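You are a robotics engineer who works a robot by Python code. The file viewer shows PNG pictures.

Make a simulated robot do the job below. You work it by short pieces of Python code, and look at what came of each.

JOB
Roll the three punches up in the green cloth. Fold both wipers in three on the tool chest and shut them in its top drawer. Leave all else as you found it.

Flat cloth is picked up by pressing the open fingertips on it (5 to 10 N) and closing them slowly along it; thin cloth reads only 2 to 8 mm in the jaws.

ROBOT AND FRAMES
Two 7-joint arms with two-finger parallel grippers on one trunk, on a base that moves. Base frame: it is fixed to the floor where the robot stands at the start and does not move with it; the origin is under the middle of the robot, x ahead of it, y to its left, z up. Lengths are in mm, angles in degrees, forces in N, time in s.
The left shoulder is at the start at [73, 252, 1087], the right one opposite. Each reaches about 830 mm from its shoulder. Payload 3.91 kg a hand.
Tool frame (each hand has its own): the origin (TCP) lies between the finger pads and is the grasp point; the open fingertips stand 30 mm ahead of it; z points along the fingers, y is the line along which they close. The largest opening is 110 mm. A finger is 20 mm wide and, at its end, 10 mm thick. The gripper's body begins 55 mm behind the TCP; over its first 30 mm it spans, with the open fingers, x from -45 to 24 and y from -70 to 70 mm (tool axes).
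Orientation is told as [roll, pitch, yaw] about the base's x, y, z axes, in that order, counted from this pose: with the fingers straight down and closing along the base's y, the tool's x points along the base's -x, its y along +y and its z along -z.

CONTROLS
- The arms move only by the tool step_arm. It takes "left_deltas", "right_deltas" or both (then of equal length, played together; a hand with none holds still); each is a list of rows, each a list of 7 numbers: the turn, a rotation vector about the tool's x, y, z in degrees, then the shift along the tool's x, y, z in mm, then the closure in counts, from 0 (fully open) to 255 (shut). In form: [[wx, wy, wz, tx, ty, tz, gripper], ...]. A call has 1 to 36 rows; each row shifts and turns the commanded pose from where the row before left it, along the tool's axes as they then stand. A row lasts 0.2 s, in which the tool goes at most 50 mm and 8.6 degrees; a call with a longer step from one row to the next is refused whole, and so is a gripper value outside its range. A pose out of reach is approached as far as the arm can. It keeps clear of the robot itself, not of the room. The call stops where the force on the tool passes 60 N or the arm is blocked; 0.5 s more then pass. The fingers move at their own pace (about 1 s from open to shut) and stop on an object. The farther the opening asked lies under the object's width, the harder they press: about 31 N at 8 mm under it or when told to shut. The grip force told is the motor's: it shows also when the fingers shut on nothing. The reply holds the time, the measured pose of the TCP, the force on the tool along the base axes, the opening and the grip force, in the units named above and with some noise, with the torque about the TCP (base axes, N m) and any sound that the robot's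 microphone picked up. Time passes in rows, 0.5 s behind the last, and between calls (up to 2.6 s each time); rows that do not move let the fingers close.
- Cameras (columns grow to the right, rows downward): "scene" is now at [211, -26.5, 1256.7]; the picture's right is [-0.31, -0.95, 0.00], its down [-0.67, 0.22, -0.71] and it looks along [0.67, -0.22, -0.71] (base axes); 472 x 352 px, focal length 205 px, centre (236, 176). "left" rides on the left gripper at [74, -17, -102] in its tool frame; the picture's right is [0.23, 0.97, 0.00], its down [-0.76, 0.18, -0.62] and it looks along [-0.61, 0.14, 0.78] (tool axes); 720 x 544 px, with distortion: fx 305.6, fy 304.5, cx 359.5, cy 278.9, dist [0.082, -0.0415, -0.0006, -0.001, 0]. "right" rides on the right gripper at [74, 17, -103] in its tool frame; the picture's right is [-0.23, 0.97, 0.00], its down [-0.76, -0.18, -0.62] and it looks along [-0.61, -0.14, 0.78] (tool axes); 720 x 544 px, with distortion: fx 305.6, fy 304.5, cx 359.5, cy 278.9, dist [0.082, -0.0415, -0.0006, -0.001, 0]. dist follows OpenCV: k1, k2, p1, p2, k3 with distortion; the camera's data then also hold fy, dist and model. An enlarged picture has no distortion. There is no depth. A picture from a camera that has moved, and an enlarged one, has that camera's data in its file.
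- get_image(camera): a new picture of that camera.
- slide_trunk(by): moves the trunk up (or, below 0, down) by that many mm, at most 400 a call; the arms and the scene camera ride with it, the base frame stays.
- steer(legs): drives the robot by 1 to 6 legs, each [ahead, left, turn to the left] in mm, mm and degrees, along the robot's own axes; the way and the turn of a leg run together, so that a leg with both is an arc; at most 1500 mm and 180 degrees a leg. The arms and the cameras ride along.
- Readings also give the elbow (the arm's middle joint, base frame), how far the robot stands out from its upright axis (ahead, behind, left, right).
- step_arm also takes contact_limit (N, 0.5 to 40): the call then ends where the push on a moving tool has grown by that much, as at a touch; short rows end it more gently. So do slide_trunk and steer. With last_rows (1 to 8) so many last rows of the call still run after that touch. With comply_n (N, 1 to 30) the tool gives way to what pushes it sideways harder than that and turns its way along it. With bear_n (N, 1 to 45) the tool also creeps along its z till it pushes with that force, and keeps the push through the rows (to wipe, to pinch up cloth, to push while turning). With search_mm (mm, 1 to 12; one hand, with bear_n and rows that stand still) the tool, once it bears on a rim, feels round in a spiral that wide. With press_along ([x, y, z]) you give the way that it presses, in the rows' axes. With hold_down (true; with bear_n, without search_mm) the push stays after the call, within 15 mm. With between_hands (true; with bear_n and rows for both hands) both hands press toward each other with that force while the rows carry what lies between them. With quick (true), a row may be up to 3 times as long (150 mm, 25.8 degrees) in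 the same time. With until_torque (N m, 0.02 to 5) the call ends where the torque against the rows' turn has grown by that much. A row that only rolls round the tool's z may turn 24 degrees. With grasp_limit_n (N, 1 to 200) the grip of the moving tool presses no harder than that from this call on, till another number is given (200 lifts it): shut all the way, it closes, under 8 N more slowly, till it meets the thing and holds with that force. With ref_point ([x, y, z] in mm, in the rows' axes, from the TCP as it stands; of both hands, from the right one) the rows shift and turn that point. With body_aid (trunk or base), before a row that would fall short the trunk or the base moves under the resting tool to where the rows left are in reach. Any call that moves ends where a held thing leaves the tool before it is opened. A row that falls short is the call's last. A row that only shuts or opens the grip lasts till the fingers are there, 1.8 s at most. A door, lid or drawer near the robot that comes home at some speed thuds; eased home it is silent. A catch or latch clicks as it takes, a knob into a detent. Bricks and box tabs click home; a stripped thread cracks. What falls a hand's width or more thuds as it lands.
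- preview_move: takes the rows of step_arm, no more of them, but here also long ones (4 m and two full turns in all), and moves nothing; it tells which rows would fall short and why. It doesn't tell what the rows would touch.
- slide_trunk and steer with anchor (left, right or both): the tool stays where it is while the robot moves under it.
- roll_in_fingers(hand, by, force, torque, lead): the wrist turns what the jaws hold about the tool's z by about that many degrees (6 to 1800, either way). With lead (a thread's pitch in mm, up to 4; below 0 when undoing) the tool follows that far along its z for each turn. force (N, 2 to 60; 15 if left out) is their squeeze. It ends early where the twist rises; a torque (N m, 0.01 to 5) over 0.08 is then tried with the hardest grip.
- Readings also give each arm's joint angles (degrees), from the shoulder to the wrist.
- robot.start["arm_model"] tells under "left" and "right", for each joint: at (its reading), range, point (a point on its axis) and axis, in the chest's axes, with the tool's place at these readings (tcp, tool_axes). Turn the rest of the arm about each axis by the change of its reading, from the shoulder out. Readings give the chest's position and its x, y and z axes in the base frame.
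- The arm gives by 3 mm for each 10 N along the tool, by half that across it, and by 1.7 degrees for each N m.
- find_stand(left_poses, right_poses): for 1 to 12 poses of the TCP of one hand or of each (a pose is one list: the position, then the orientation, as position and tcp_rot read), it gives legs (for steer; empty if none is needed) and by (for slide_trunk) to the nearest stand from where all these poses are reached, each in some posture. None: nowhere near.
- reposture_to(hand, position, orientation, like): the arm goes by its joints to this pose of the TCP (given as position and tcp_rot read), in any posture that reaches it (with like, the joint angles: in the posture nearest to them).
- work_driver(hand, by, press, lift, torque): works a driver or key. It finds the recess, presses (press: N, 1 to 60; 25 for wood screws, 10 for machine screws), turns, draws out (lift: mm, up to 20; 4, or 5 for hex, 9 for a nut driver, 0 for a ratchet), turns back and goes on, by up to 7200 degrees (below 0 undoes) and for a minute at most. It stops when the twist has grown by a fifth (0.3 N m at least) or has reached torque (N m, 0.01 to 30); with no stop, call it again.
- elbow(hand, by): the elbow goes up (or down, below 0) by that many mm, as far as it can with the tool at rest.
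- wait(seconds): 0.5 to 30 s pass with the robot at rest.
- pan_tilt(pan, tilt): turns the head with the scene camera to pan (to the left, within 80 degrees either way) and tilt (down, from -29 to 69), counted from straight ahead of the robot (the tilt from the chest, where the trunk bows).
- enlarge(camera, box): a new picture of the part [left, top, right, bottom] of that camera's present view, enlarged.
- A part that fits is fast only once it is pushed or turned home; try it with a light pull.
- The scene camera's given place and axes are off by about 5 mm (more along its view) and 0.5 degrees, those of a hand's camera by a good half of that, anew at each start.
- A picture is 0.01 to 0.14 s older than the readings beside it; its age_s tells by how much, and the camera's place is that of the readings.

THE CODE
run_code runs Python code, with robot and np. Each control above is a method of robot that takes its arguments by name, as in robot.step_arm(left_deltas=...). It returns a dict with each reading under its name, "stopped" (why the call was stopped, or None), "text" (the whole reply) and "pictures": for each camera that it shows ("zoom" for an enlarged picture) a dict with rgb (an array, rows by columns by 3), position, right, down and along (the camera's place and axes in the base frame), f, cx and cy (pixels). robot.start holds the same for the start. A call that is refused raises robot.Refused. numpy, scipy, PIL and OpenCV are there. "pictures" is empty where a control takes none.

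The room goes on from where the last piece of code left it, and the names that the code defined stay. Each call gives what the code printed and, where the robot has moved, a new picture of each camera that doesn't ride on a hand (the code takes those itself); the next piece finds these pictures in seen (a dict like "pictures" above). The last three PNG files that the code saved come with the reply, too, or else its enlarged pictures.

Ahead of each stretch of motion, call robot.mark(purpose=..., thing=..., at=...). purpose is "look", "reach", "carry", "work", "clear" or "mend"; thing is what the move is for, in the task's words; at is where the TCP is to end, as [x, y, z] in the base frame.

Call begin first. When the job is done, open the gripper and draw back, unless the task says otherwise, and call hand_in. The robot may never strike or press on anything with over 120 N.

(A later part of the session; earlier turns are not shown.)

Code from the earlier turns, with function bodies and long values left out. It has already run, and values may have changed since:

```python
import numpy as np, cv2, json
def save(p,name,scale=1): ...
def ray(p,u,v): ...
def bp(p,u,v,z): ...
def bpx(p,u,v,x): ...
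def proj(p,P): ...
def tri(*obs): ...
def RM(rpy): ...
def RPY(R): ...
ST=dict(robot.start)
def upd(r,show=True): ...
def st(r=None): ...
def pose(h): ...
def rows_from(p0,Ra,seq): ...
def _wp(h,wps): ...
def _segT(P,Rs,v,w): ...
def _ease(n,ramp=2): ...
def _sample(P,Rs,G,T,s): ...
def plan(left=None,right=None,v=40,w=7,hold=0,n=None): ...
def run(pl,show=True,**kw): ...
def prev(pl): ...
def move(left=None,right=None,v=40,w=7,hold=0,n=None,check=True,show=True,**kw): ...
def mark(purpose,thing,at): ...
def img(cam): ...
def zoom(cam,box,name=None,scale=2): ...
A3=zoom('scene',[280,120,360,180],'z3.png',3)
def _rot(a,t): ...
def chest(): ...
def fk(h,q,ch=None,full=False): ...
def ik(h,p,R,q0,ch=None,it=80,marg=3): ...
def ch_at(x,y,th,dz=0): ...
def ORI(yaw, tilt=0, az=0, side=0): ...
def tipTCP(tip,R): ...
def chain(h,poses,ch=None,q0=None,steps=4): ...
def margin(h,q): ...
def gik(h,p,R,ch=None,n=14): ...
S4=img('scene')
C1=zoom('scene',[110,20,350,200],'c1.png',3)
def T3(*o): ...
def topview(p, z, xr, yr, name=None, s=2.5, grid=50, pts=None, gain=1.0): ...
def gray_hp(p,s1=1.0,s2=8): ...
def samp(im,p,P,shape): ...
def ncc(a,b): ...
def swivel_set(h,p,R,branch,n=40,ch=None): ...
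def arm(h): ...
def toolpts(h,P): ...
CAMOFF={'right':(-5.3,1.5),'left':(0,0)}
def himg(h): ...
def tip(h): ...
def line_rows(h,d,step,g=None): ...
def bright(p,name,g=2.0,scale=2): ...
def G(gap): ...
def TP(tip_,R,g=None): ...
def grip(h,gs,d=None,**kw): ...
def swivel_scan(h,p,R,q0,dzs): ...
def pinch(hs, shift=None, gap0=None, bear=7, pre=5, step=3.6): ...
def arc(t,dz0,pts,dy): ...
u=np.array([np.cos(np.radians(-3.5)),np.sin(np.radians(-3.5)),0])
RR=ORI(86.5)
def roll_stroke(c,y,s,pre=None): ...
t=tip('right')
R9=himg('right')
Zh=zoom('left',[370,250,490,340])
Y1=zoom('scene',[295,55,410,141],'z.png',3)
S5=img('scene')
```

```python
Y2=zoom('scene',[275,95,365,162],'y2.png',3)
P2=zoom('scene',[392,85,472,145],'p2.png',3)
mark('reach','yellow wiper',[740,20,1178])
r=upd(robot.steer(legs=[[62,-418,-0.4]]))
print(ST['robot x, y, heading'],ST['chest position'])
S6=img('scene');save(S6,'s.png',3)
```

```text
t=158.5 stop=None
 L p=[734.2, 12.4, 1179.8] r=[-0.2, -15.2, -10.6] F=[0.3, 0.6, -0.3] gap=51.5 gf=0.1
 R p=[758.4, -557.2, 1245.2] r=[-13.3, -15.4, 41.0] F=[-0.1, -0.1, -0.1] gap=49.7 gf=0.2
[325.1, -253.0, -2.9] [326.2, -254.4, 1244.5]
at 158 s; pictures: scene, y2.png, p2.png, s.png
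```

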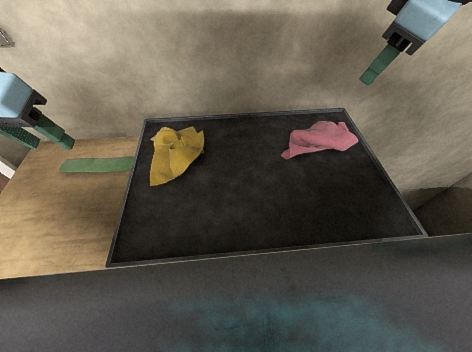

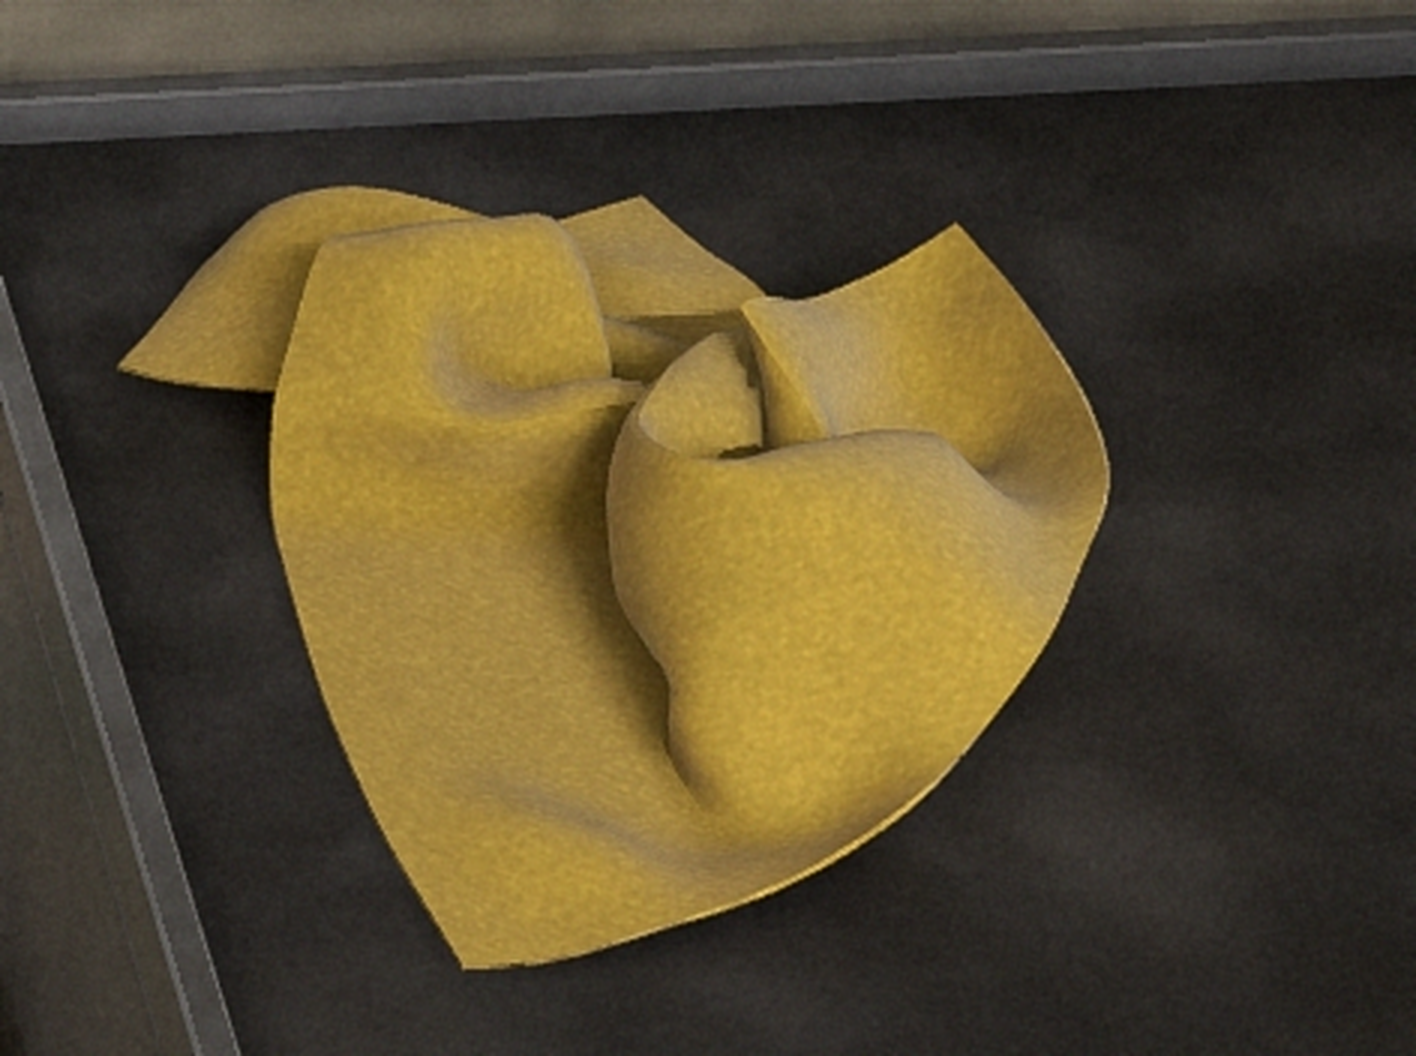

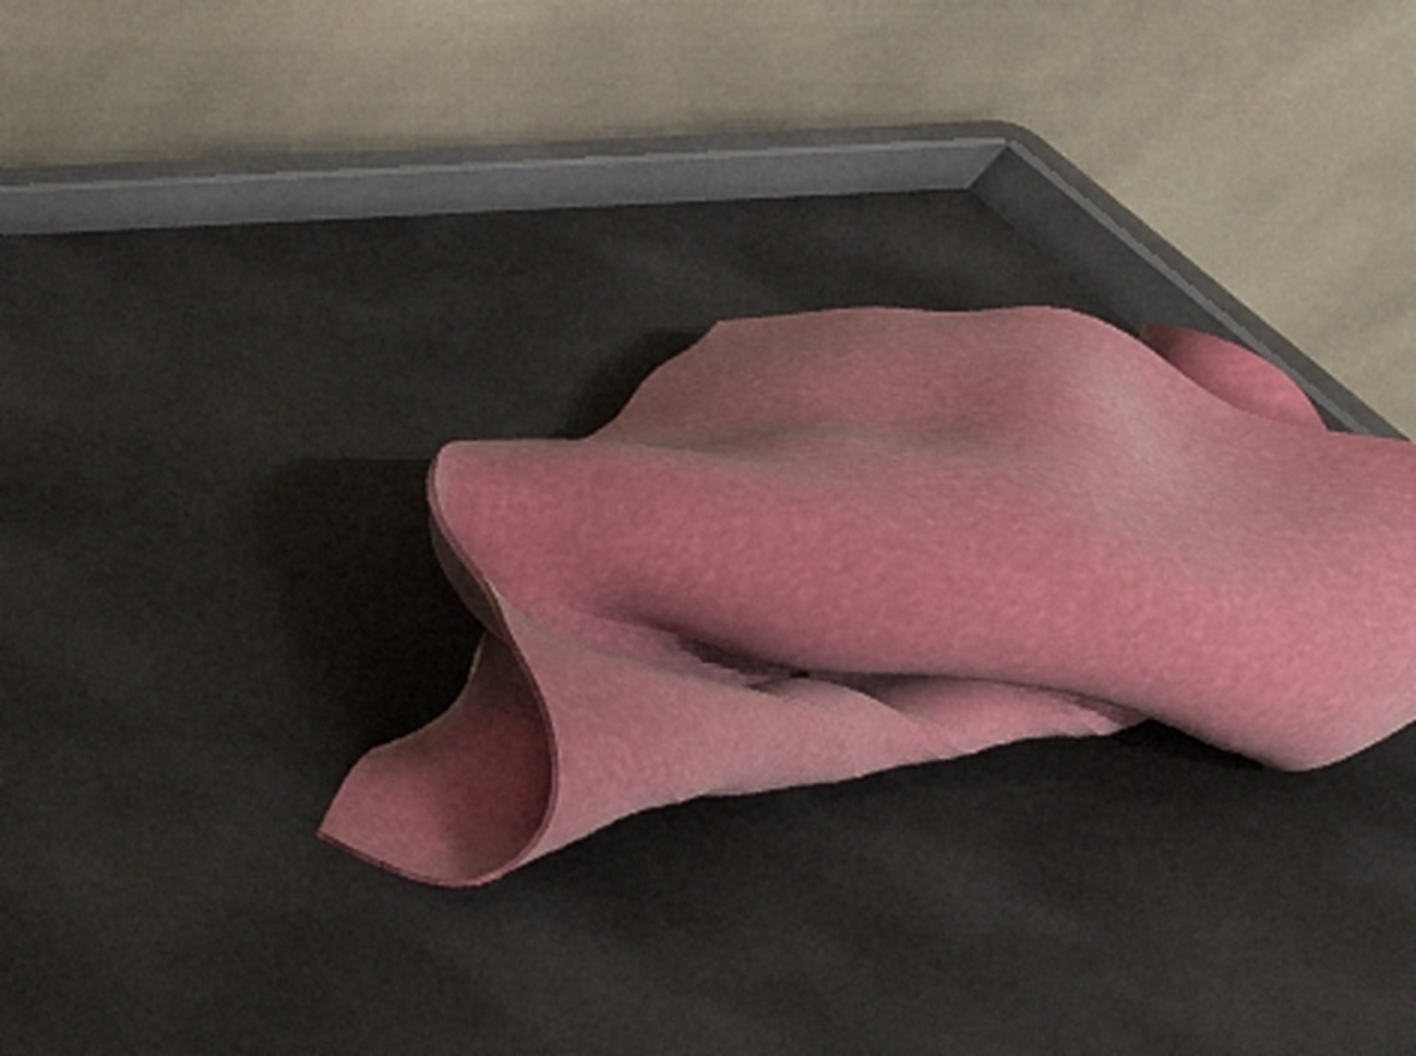

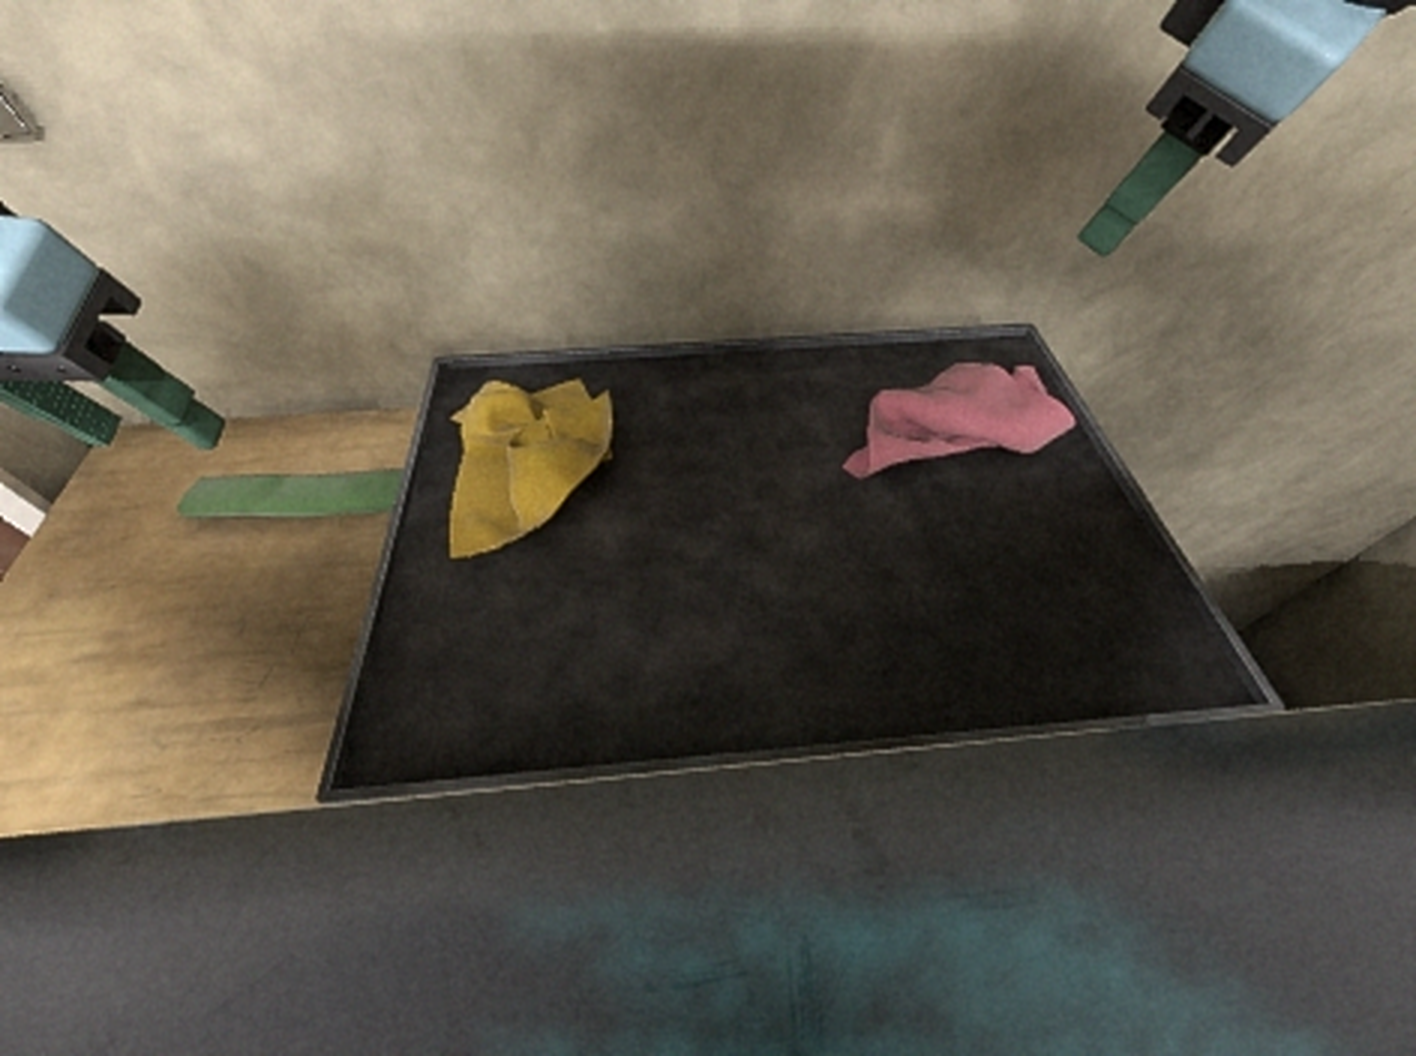

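```python
Y3=zoom('scene',[130,115,230,190],'y3.png',3)
P3=zoom('scene',[275,105,365,172],'p3.png',3)
Rr=himg('right');bright(Rr,'r.png',1.5)
print('rim corners',T3((S6,435,359),(C1,1030,270)),T3((S6,317,800),(S4,1070,698)))
for z in(975,):print([bp(S6,u/3,v/3,z) for u,v in((435,359),(317,800),(1035,324),(1284,708))])
```

```text
rim corners (array([1021.7,  -46.1,  976.1]), [1.4, 1.4]) (array([569.1, -22.4, 972.7]), [0.6, 0.6])
[array([1020.9,  -46.5,  975. ]), array([567.8, -23.7, 975. ]), array([ 989.6, -725.6,  975. ]), array([ 536.1, -700.6,  975. ])]
at 158 s; pictures: y3.png, p3.png, r.png
```

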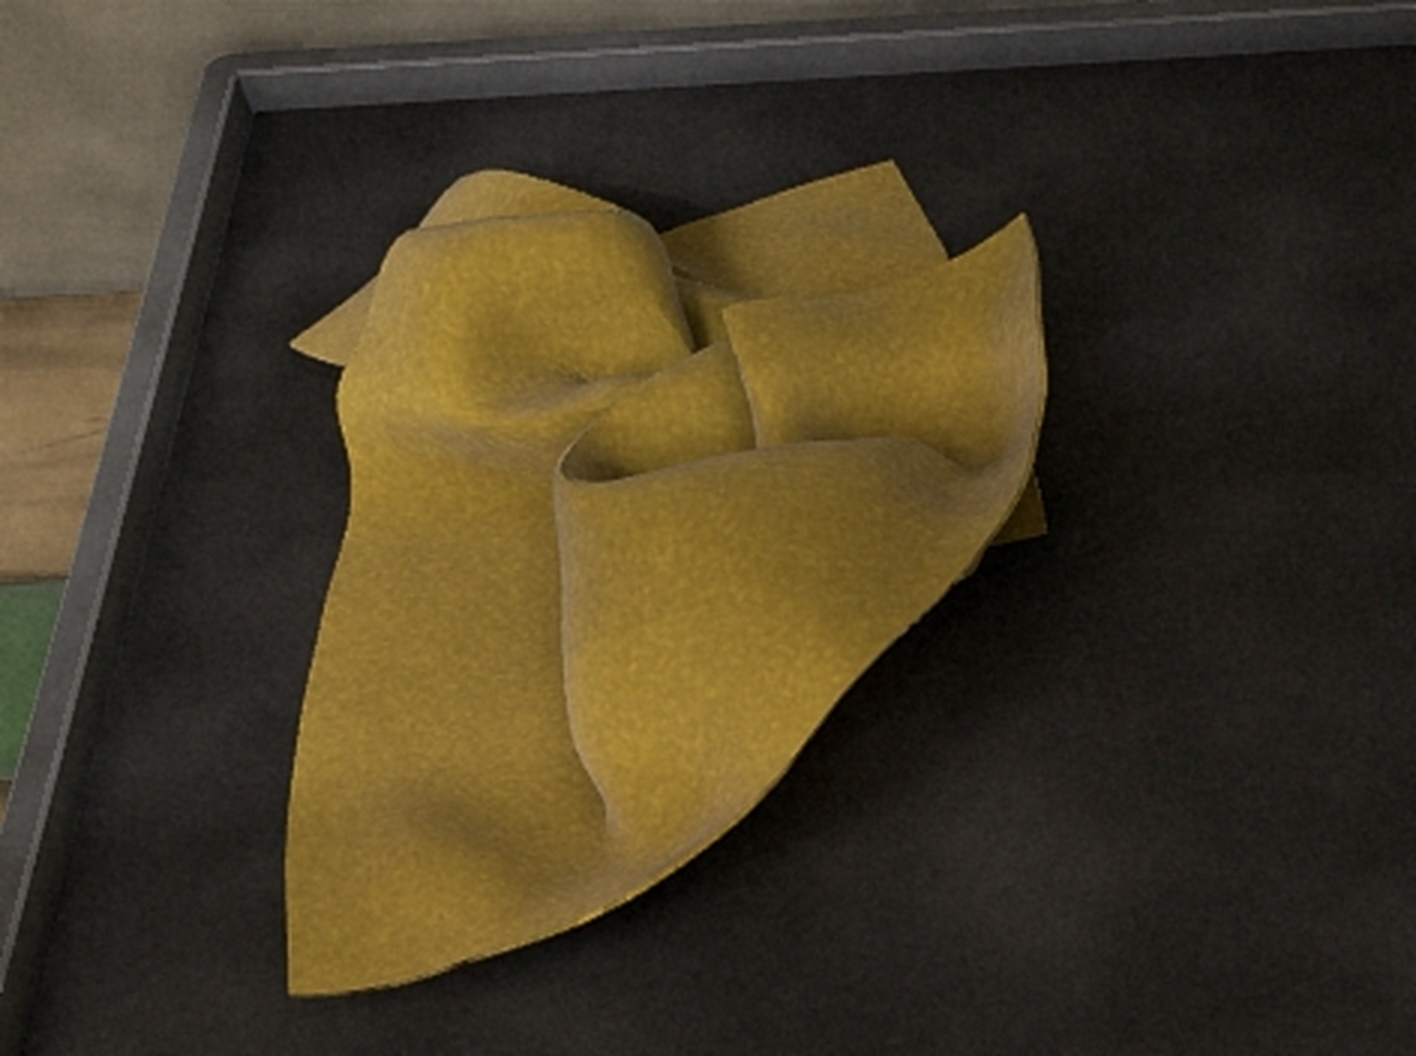

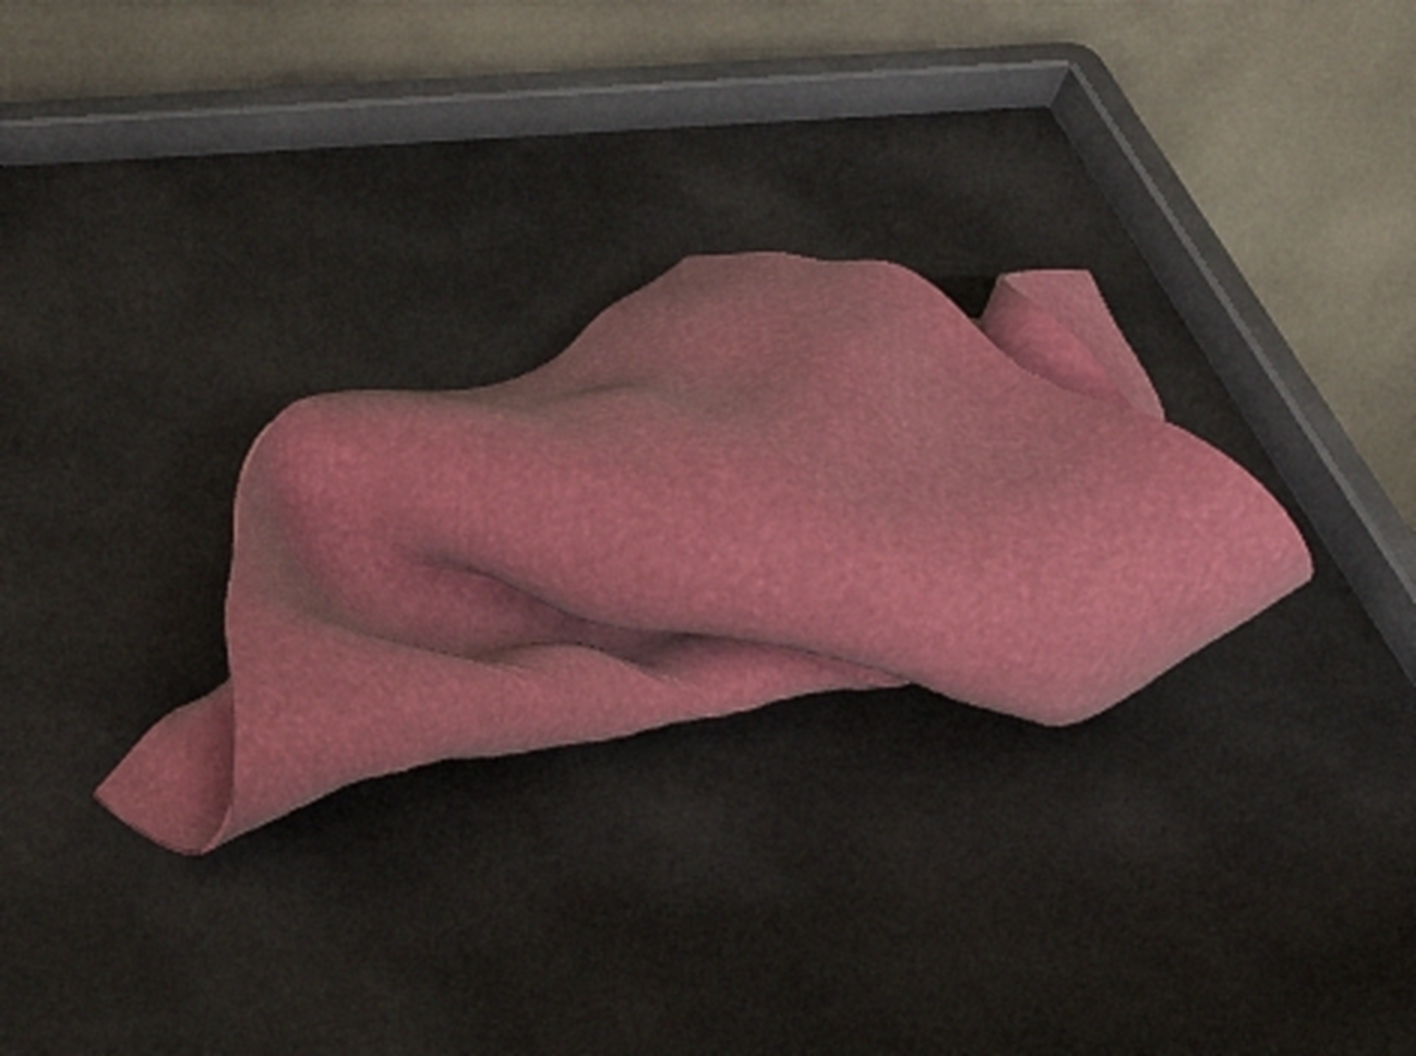

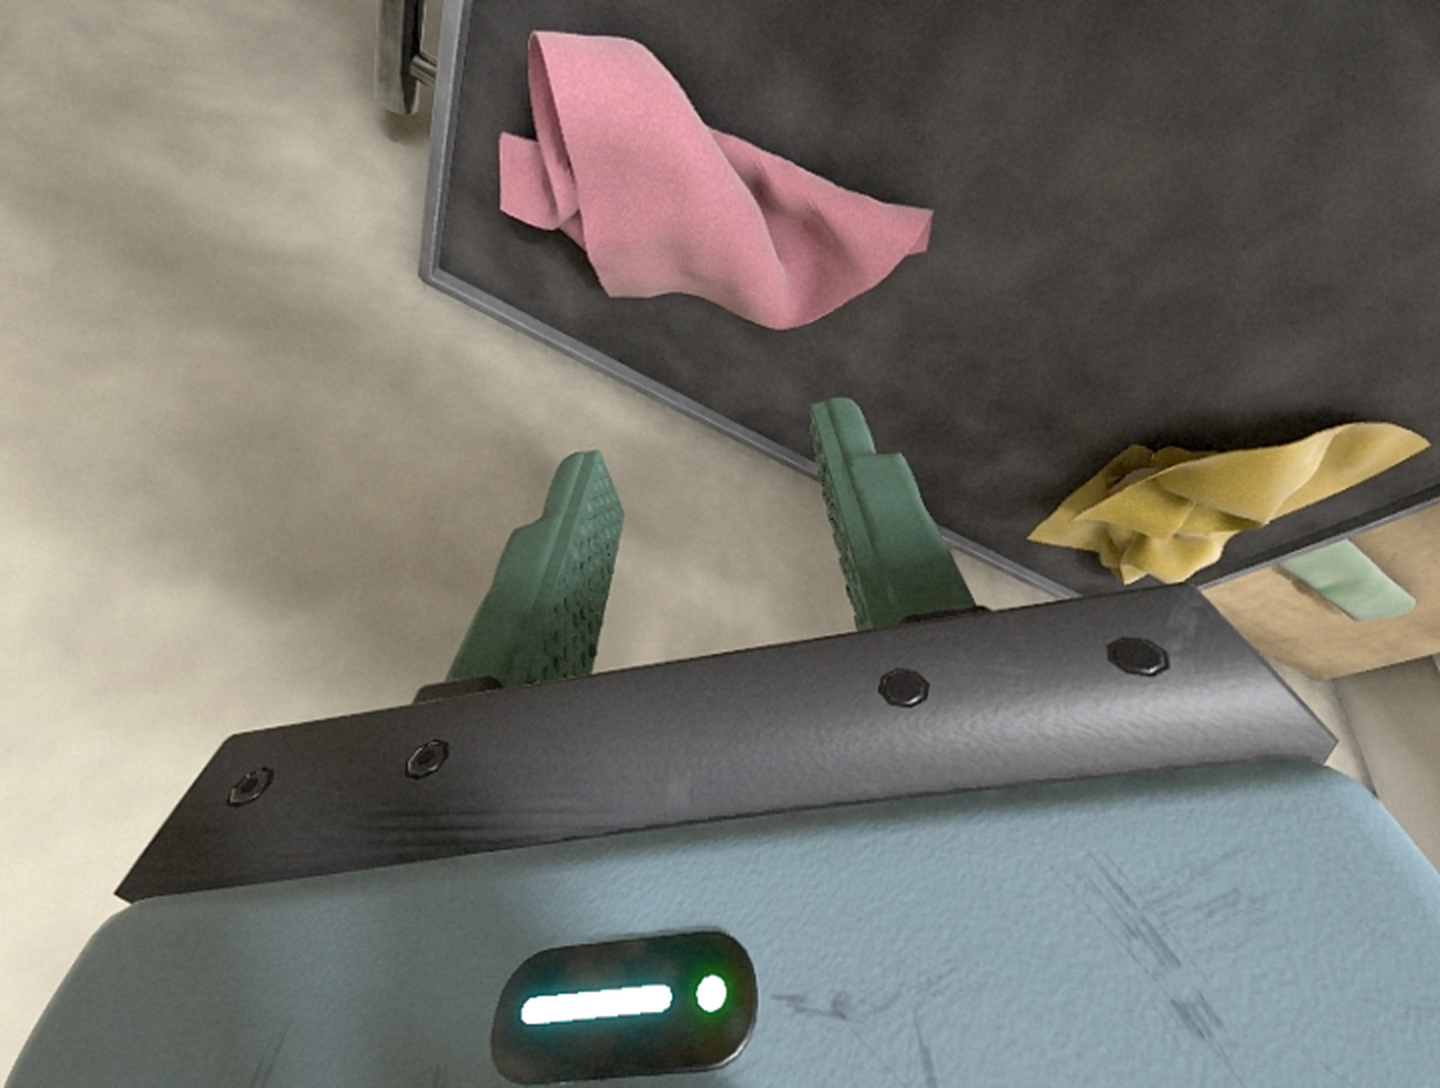

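```python
def hzoom(h,box,name=None,g=1.4):
    p=dict(robot.enlarge(camera=h,box=[float(b) for b in box])['pictures']['zoom'])
    k=p['f']/305.6;p['cx']+=CAMOFF[h][0]*k;p['cy']+=CAMOFF[h][1]*k
    if name: bright(p,name,g)
    return p
YR=hzoom('right',[500,170,720,336],'yr.png')
PR=hzoom('right',[235,0,480,185],'pr.png')
print('A',T3((Y2,463,968),(Y3,289,995),(Y1,553,993)))
print('B',T3((Y2,955,222),(Y3,1026,213),(Y1,1024,227)))
print('C',T3((Y2,117,368),(Y3,289,345),(Y1,99,406)))
print('E',T3((Y2,642,195),(Y3,892,160)))
print('D',T3((A3,1168,657),(Y3,1047,535)))
print('F',T3((Y2,745,302),(Y3,724,311)))
def curve3d(pa,ptsa,pb,ptsb,sa=3,sb=3,n=40):
    # match polyline a to polyline b through the epipolar condition
    def dens(P,n):
        P=np.array(P,float);t=np.r_[0,np.cumsum(np.linalg.norm(np.diff(P,axis=0),axis=1))]
        from scipy.interpolate import CubicSpline
        return CubicSpline(t,P)(np.linspace(0,t[-1],n))
    a=dens(ptsa,n)/sa;b=dens(ptsb,400)/sb;out=[];j0=0
    for i,(u,v) in enumerate(a):
        best=None
        for j in range(max(0,j0-5),min(400,j0+60)):
            X,e=tri((pa,u,v),(pb,*b[j]))
            if best is None or e[0]<best[0]:best=(e[0],j,X)
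        j0=best[1];out.append(best[2])
    return np.array(out)
ea=[(289,995),(380,988),(470,962),(600,915),(700,850),(780,775),(860,675),(950,585),(1020,500),(1046,390),(1040,280),(1026,213)]
eb=[(463,968),(560,961),(690,922),(830,863),(930,790),(1020,685),(1080,570),(1109,480),(1085,400),(1020,300),(955,222)]
cv_=curve3d(Y3,ea,Y2,eb,n=16);print(cv_,np.linalg.norm(np.diff(cv_,axis=0),axis=1).sum())
```

```text
A (array([760.1, -87.4, 967.7]), [0.8, 1.7, 1.0])
B (array([ 913.9, -233.5, 1002.9]), [1.2, 1.7, 0.7])
C (array([933.9, -69.4, 967.6]), [0.9, 1.4, 0.6])
E (array([ 976.6, -201.1,  967.8]), [1.3, 1.3])
D (array([ 852.3, -230.7,  969.2]), [0.7, 0.7])
F (array([ 883.7, -173.5, 1011. ]), [1.6, 1.6])
[[ 749.8  -92.8  979.7]
 [ 759.3 -101.8  966.7]
 [ 774.2 -109.9  949.2]
 [ 776.6 -124.6  949.7]
 [ 774.7 -141.3  959.1]
 [ 771.4 -157.8  974. ]
 [ 775.  -171.1  982.3]
 [ 781.2 -182.8  989.6]
 [ 789.3 -193.2  996.7]
 [ 800.5 -203.6  999.3]
 [ 813.6 -214.6  998.6]
 [ 827.1 -225.6  999.1]
 [ 842.6 -233.  1001.9]
 [ 863.6 -236.  1002.9]
 [ 887.  -236.1 1003. ]
 [ 910.9 -234.  1003.1]] 281.7541705377083
at 158 s; pictures: yr.png, pr.png
```

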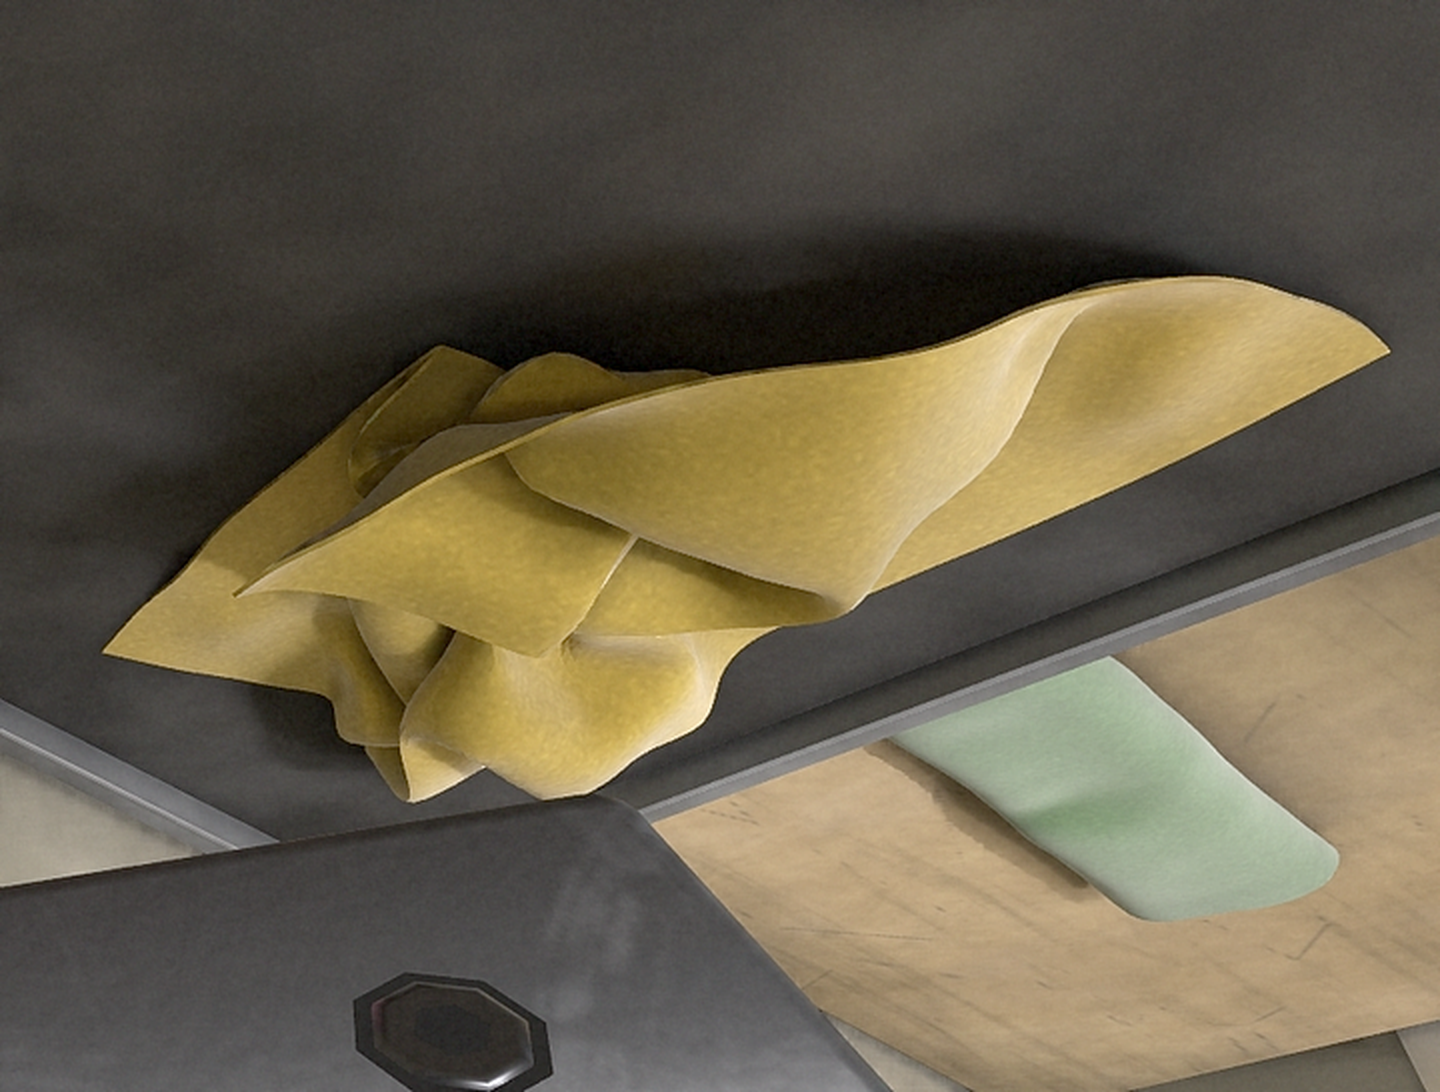

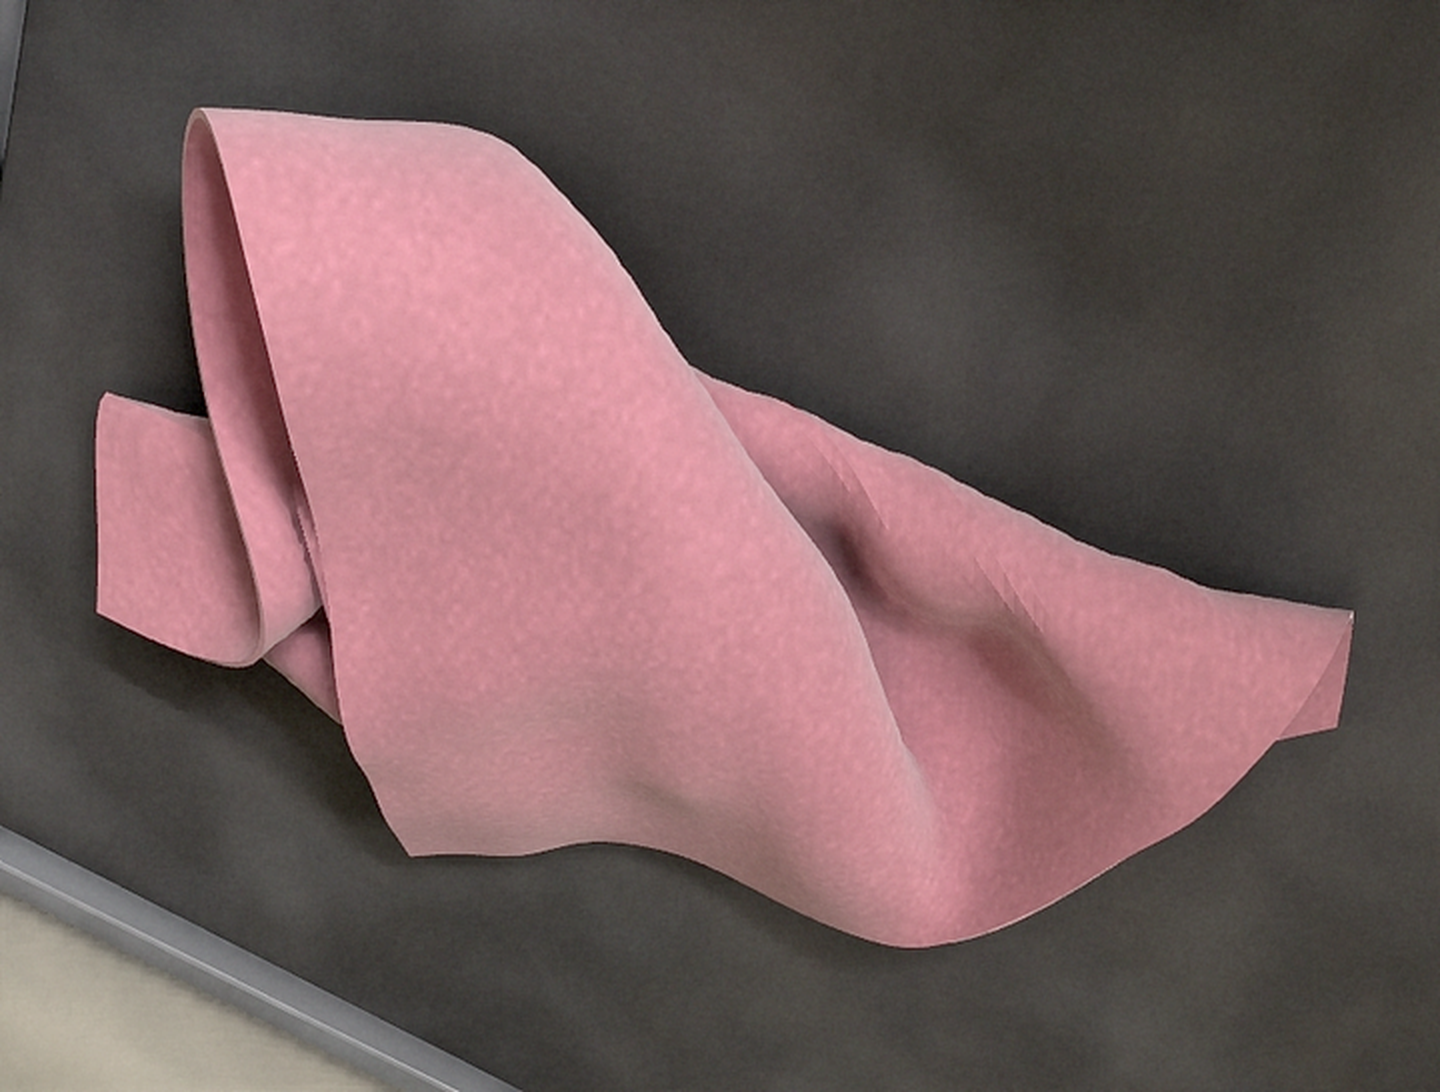

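```python
def T3m(*o):
    return tri(*[(p,u/s,v/s) for p,s,u,v in o])
print('A',T3m((YR,2,1390,352),(Y3,3,289,995)),'B',T3m((YR,2,234,595),(Y3,3,1026,213)),'E',T3m((YR,2,103,652),(Y3,3,892,160)),'F',T3m((YR,2,541,657),(Y3,3,724,311)))
er=[(1390,352),(1340,312),(1270,285),(1190,277),(1090,292),(1000,325),(920,352),(800,368),(700,380),(600,407),(500,447),(400,498),(320,540),(234,595)]
cv_=curve3d(Y3,ea,YR,er,3,2,n=18);print(cv_,np.linalg.norm(np.diff(cv_,axis=0),axis=1).sum())
c2=curve3d(Y3,[(1026,213),(990,240),(950,262),(900,280),(820,296),(724,311)],YR,[(234,595),(290,592),(350,597),(420,620),(480,640),(541,657)],3,2,n=8);print(c2)
c3=curve3d(Y3,[(1026,213),(990,240),(950,262),(900,280),(820,296),(724,311)],Y1,[(1024,227),(985,253),(940,278),(900,295),(870,301),(835,284)],3,3,n=8);print(c3)
```

```text
A (array([759.2, -87.3, 964.7]), [0.8, 0.8]) B (array([ 905.9, -234.8, 1004.4]), [2.6, 2.6]) E (array([ 966.7, -202.6,  970.8]), [2.7, 2.7]) F (array([ 879.6, -174.5, 1009.9]), [2.1, 2.1])
[[ 759.2  -87.3  964.7]
 [ 756.9 -101.   967.6]
 [ 755.4 -114.9  972.7]
 [ 753.9 -128.9  978.9]
 [ 752.3 -142.7  985.9]
 [ 748.9 -156.8  997.3]
 [ 745.6 -170.3 1010.3]
 [ 742.9 -182.7 1022.9]
 [ 741.  -193.9 1035. ]
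 [ 739.6 -204.  1046.6]
 [ 738.2 -214.  1057.8]
 [ 736.8 -224.1 1067.7]
 [ 735.9 -234.  1076.4]
 [ 735.6 -242.5 1084.9]
 [ 736.5 -248.4 1092.8]
 [ 737.8 -252.3 1100.1]
 [ 739.3 -254.8 1106.7]
 [ 740.8 -256.3 1112.9]] 233.96078815811438
[[ 905.9 -234.8 1004.4]
 [ 911.6 -225.5  994.8]
 [ 918.2 -215.5  985.1]
 [ 925.5 -204.8  975.4]
 [ 933.4 -193.6  965.9]
 [ 941.7 -182.1  956.5]
 [ 950.3 -170.2  946.8]
 [ 959.1 -157.9  936.7]]
[[ 916.8 -233.5  998.7]
 [ 911.  -225.2  998.3]
 [ 905.4 -216.6  998.7]
 [ 900.1 -207.8  999.9]
 [ 894.8 -199.2 1002.3]
 [ 885.9 -191.3 1008.5]
 [ 882.5 -182.8 1010.3]
 [ 878.4 -174.6 1013.7]]
at 158 s; pictures: none, as the robot has not moved
```

```python
RL=ORI(43);RB=ORI(0,0,0,35)
print(RB.round(2))
zb=RB[:,2]
B0=np.array([886,-226,990.])
pl=plan(left=[TP([760,-60,1080],ORI(20,8),G(42)),TP([783,-115,1010],RL,G(42))],right=[TP([830,-400,1130],ORI(18,10,0,20),G(32)),TP(B0-95*zb,RB,G(32))],v=35)
t=prev(pl);print(t)
if 'every row' in t:
    mark('reach','yellow wiper',tipTCP([784,-117,968],RL))
    r=run(pl);arm('left');arm('right')
    La=himg('left');Ra=himg('right');bright(La,'l.png',1.2);bright(Ra,'r.png',1.5)
```

```text
[[-1.   0.   0. ]
 [ 0.   0.8  0.6]
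 [ 0.   0.6 -0.8]]
every row is in reach
t=161.9 stop=None
 L p=[782.6, -114.8, 1040.0] r=[0.1, 0.0, 42.8] F=[-0.3, 0.3, -0.1] gap=42.6 gf=0.1
 R p=[885.9, -298.1, 1092.3] r=[35.1, -0.2, 0.1] F=[0.3, -0.2, -0.1] gap=30.7 gf=0.1
left [90.5, 37.2, -76.5, 104.8, -97.6, 98.5, -68.3] elbow [645.9, 158.0, 1189.1] wrist [ 783.2 -115.1 1230.4] chest [326.2, -255.3, 1244.8]
right [89.7, 16.7, -65.4, 68.7, 95.5, -79.4, 44.5] elbow [650.0, -595.1, 1181.0] wrist [ 885.7 -406.8 1248.2] chest [326.2, -255.3, 1244.8]
at 162 s; pictures: scene, l.png, r.png
```

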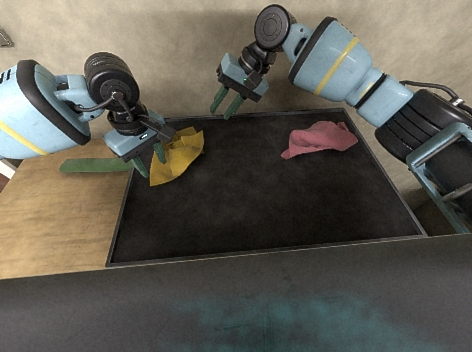

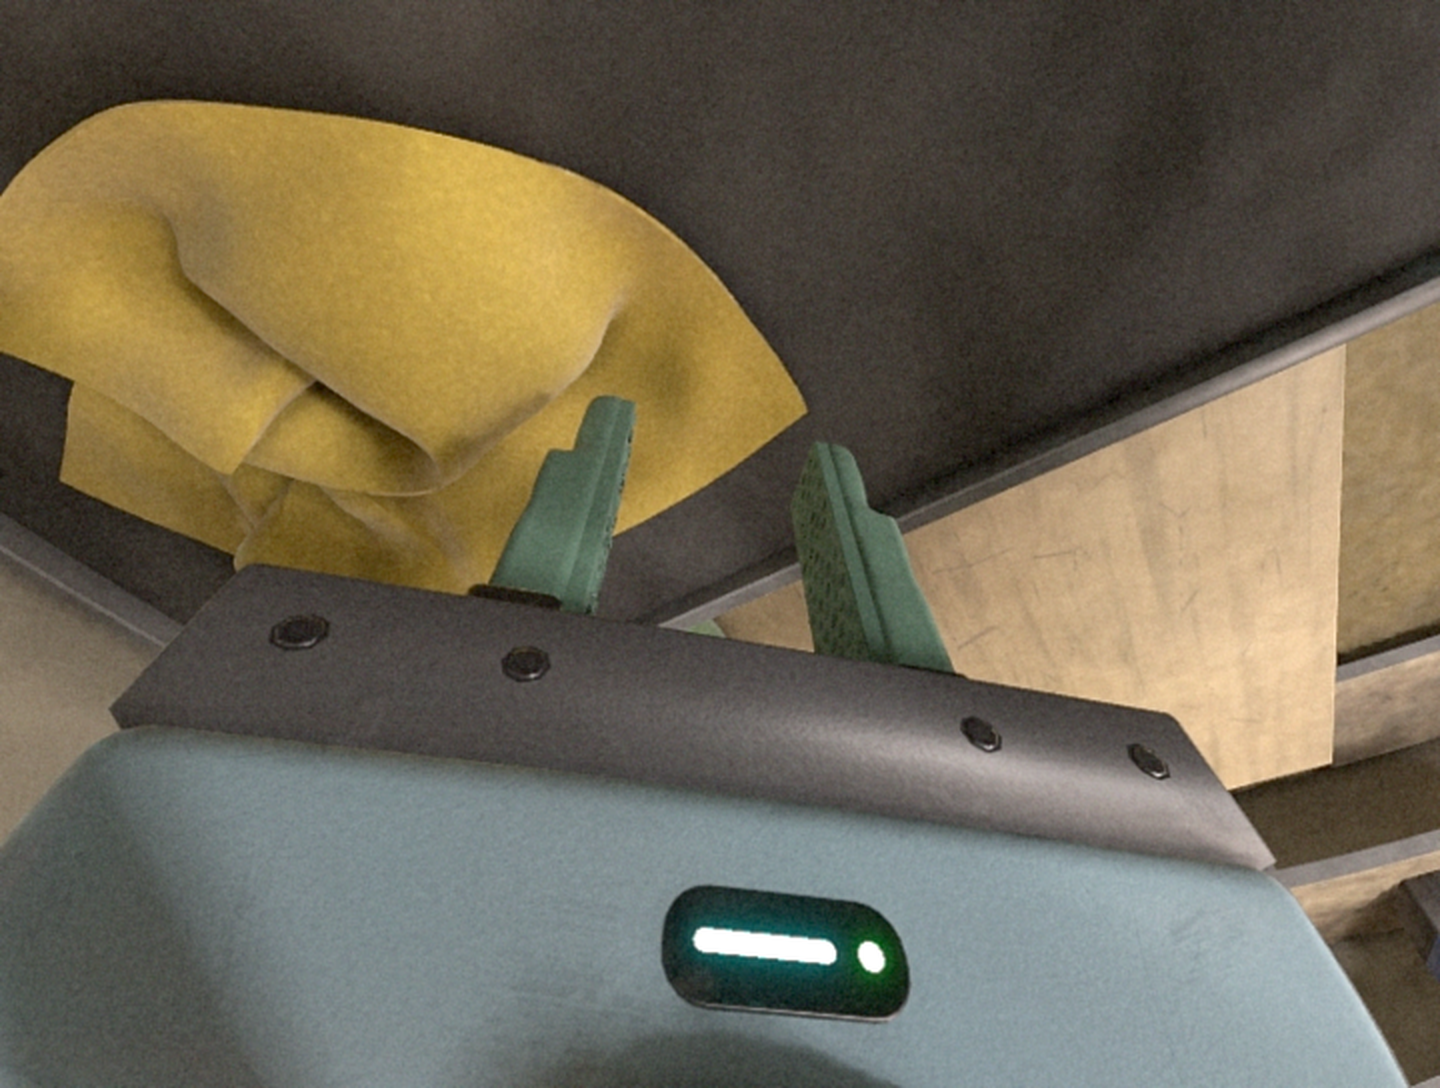

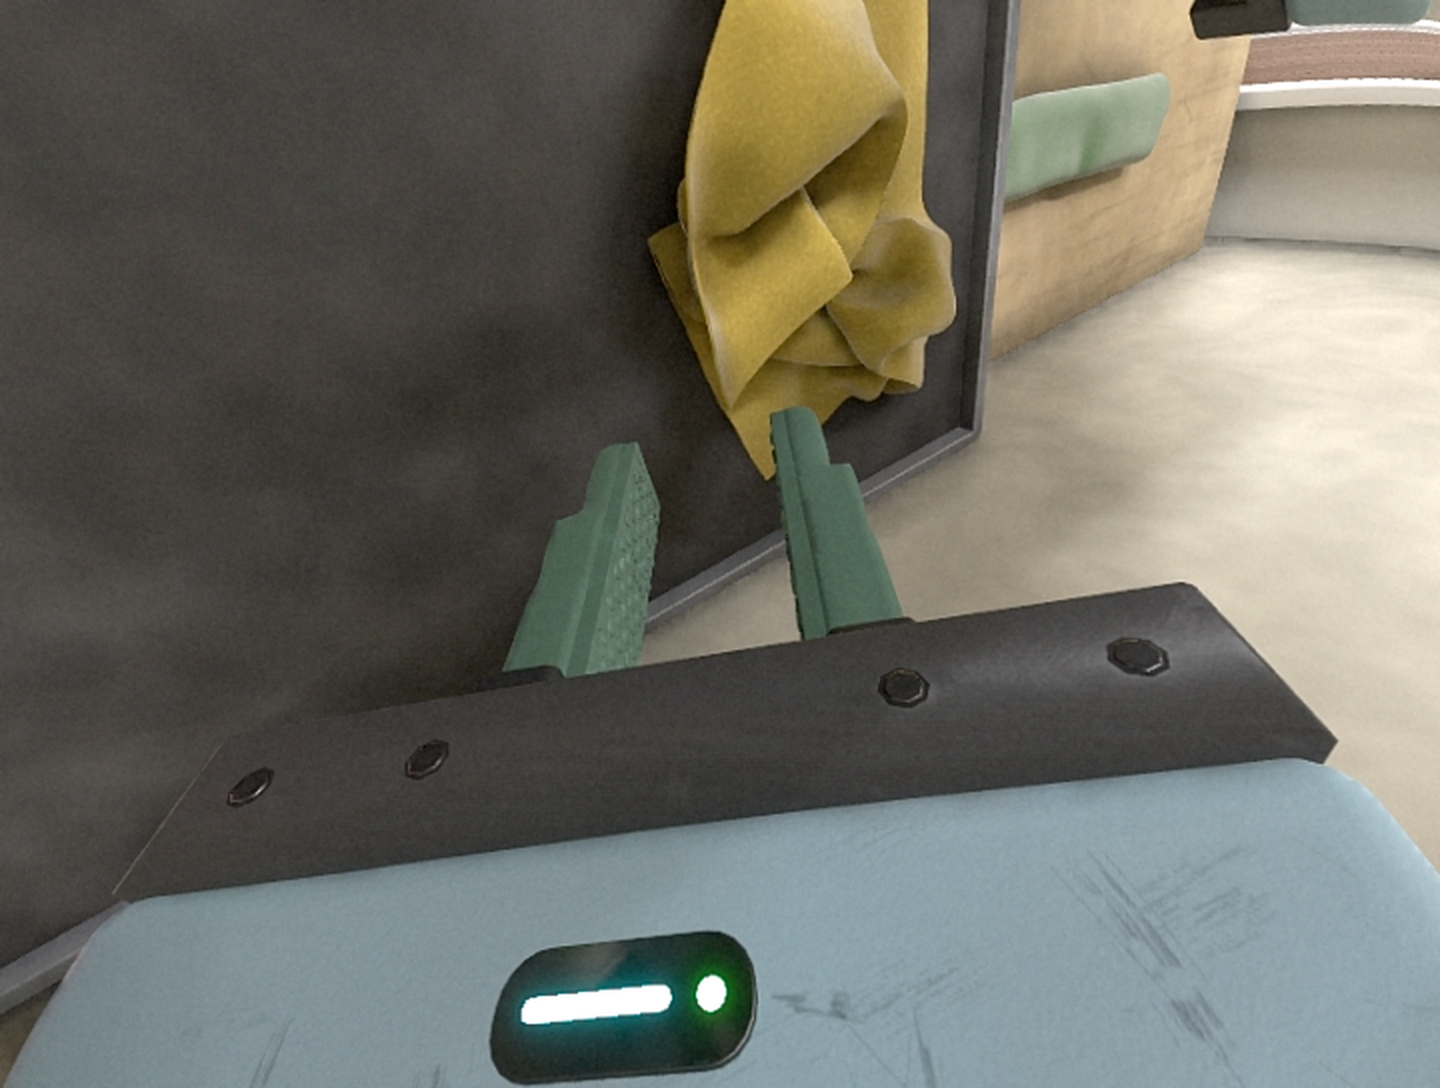

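```python
for z in(966,970): print('A left',bp(La,807/2,411/2,z),'edge pts',bp(La,735/2,298/2,z),bp(La,660/2,512/2,z))
Ya=hzoom('right',[300,90,460,250],'ya.png')
print('B',T3m((Ra,2,727,409),(YR,2,234,595)),T3m((Ra,2,727,409),(Y3,3,1026,213)))
print('E',T3m((Ra,2,768,479),(YR,2,103,652)),'F',T3m((Ra,2,853,278),(YR,2,541,657)),'D',T3m((Ra,2,648,240),(YR,2,440,346)))
print('proj scene B',proj(Ra,[913.9,-233.5,1002.9])*2,'E',proj(Ra,[976.6,-201.1,967.8])*2)
topview(La,969,(730,860),(-190,-50),'t.png',s=6,grid=10,gain=1.1,pts=[[783,-115]]);
```

```text
A left [764.8 -93.1 966. ] edge pts [ 765.2 -133.2  966. ] [825.4 -88.6 966. ]
A left [764.3 -95.  970. ] edge pts [ 764.7 -134.2  970. ] [823.5 -90.6 970. ]
B (array([ 910.8, -229.4,  996.8]), [2.0, 2.0]) (array([ 908.9, -234.3, 1004.7]), [0.4, 0.4])
E (array([ 975.7, -192.9,  959.9]), [2.3, 2.3]) F (array([ 889.1, -157. ,  994.1]), [1.3, 1.3]) D (array([ 856.2, -223.1,  957.6]), [1.3, 1.3])
proj scene B [729.5 419.4] E [764.7 488.3]
at 162 s; pictures: ya.png, t.png
```

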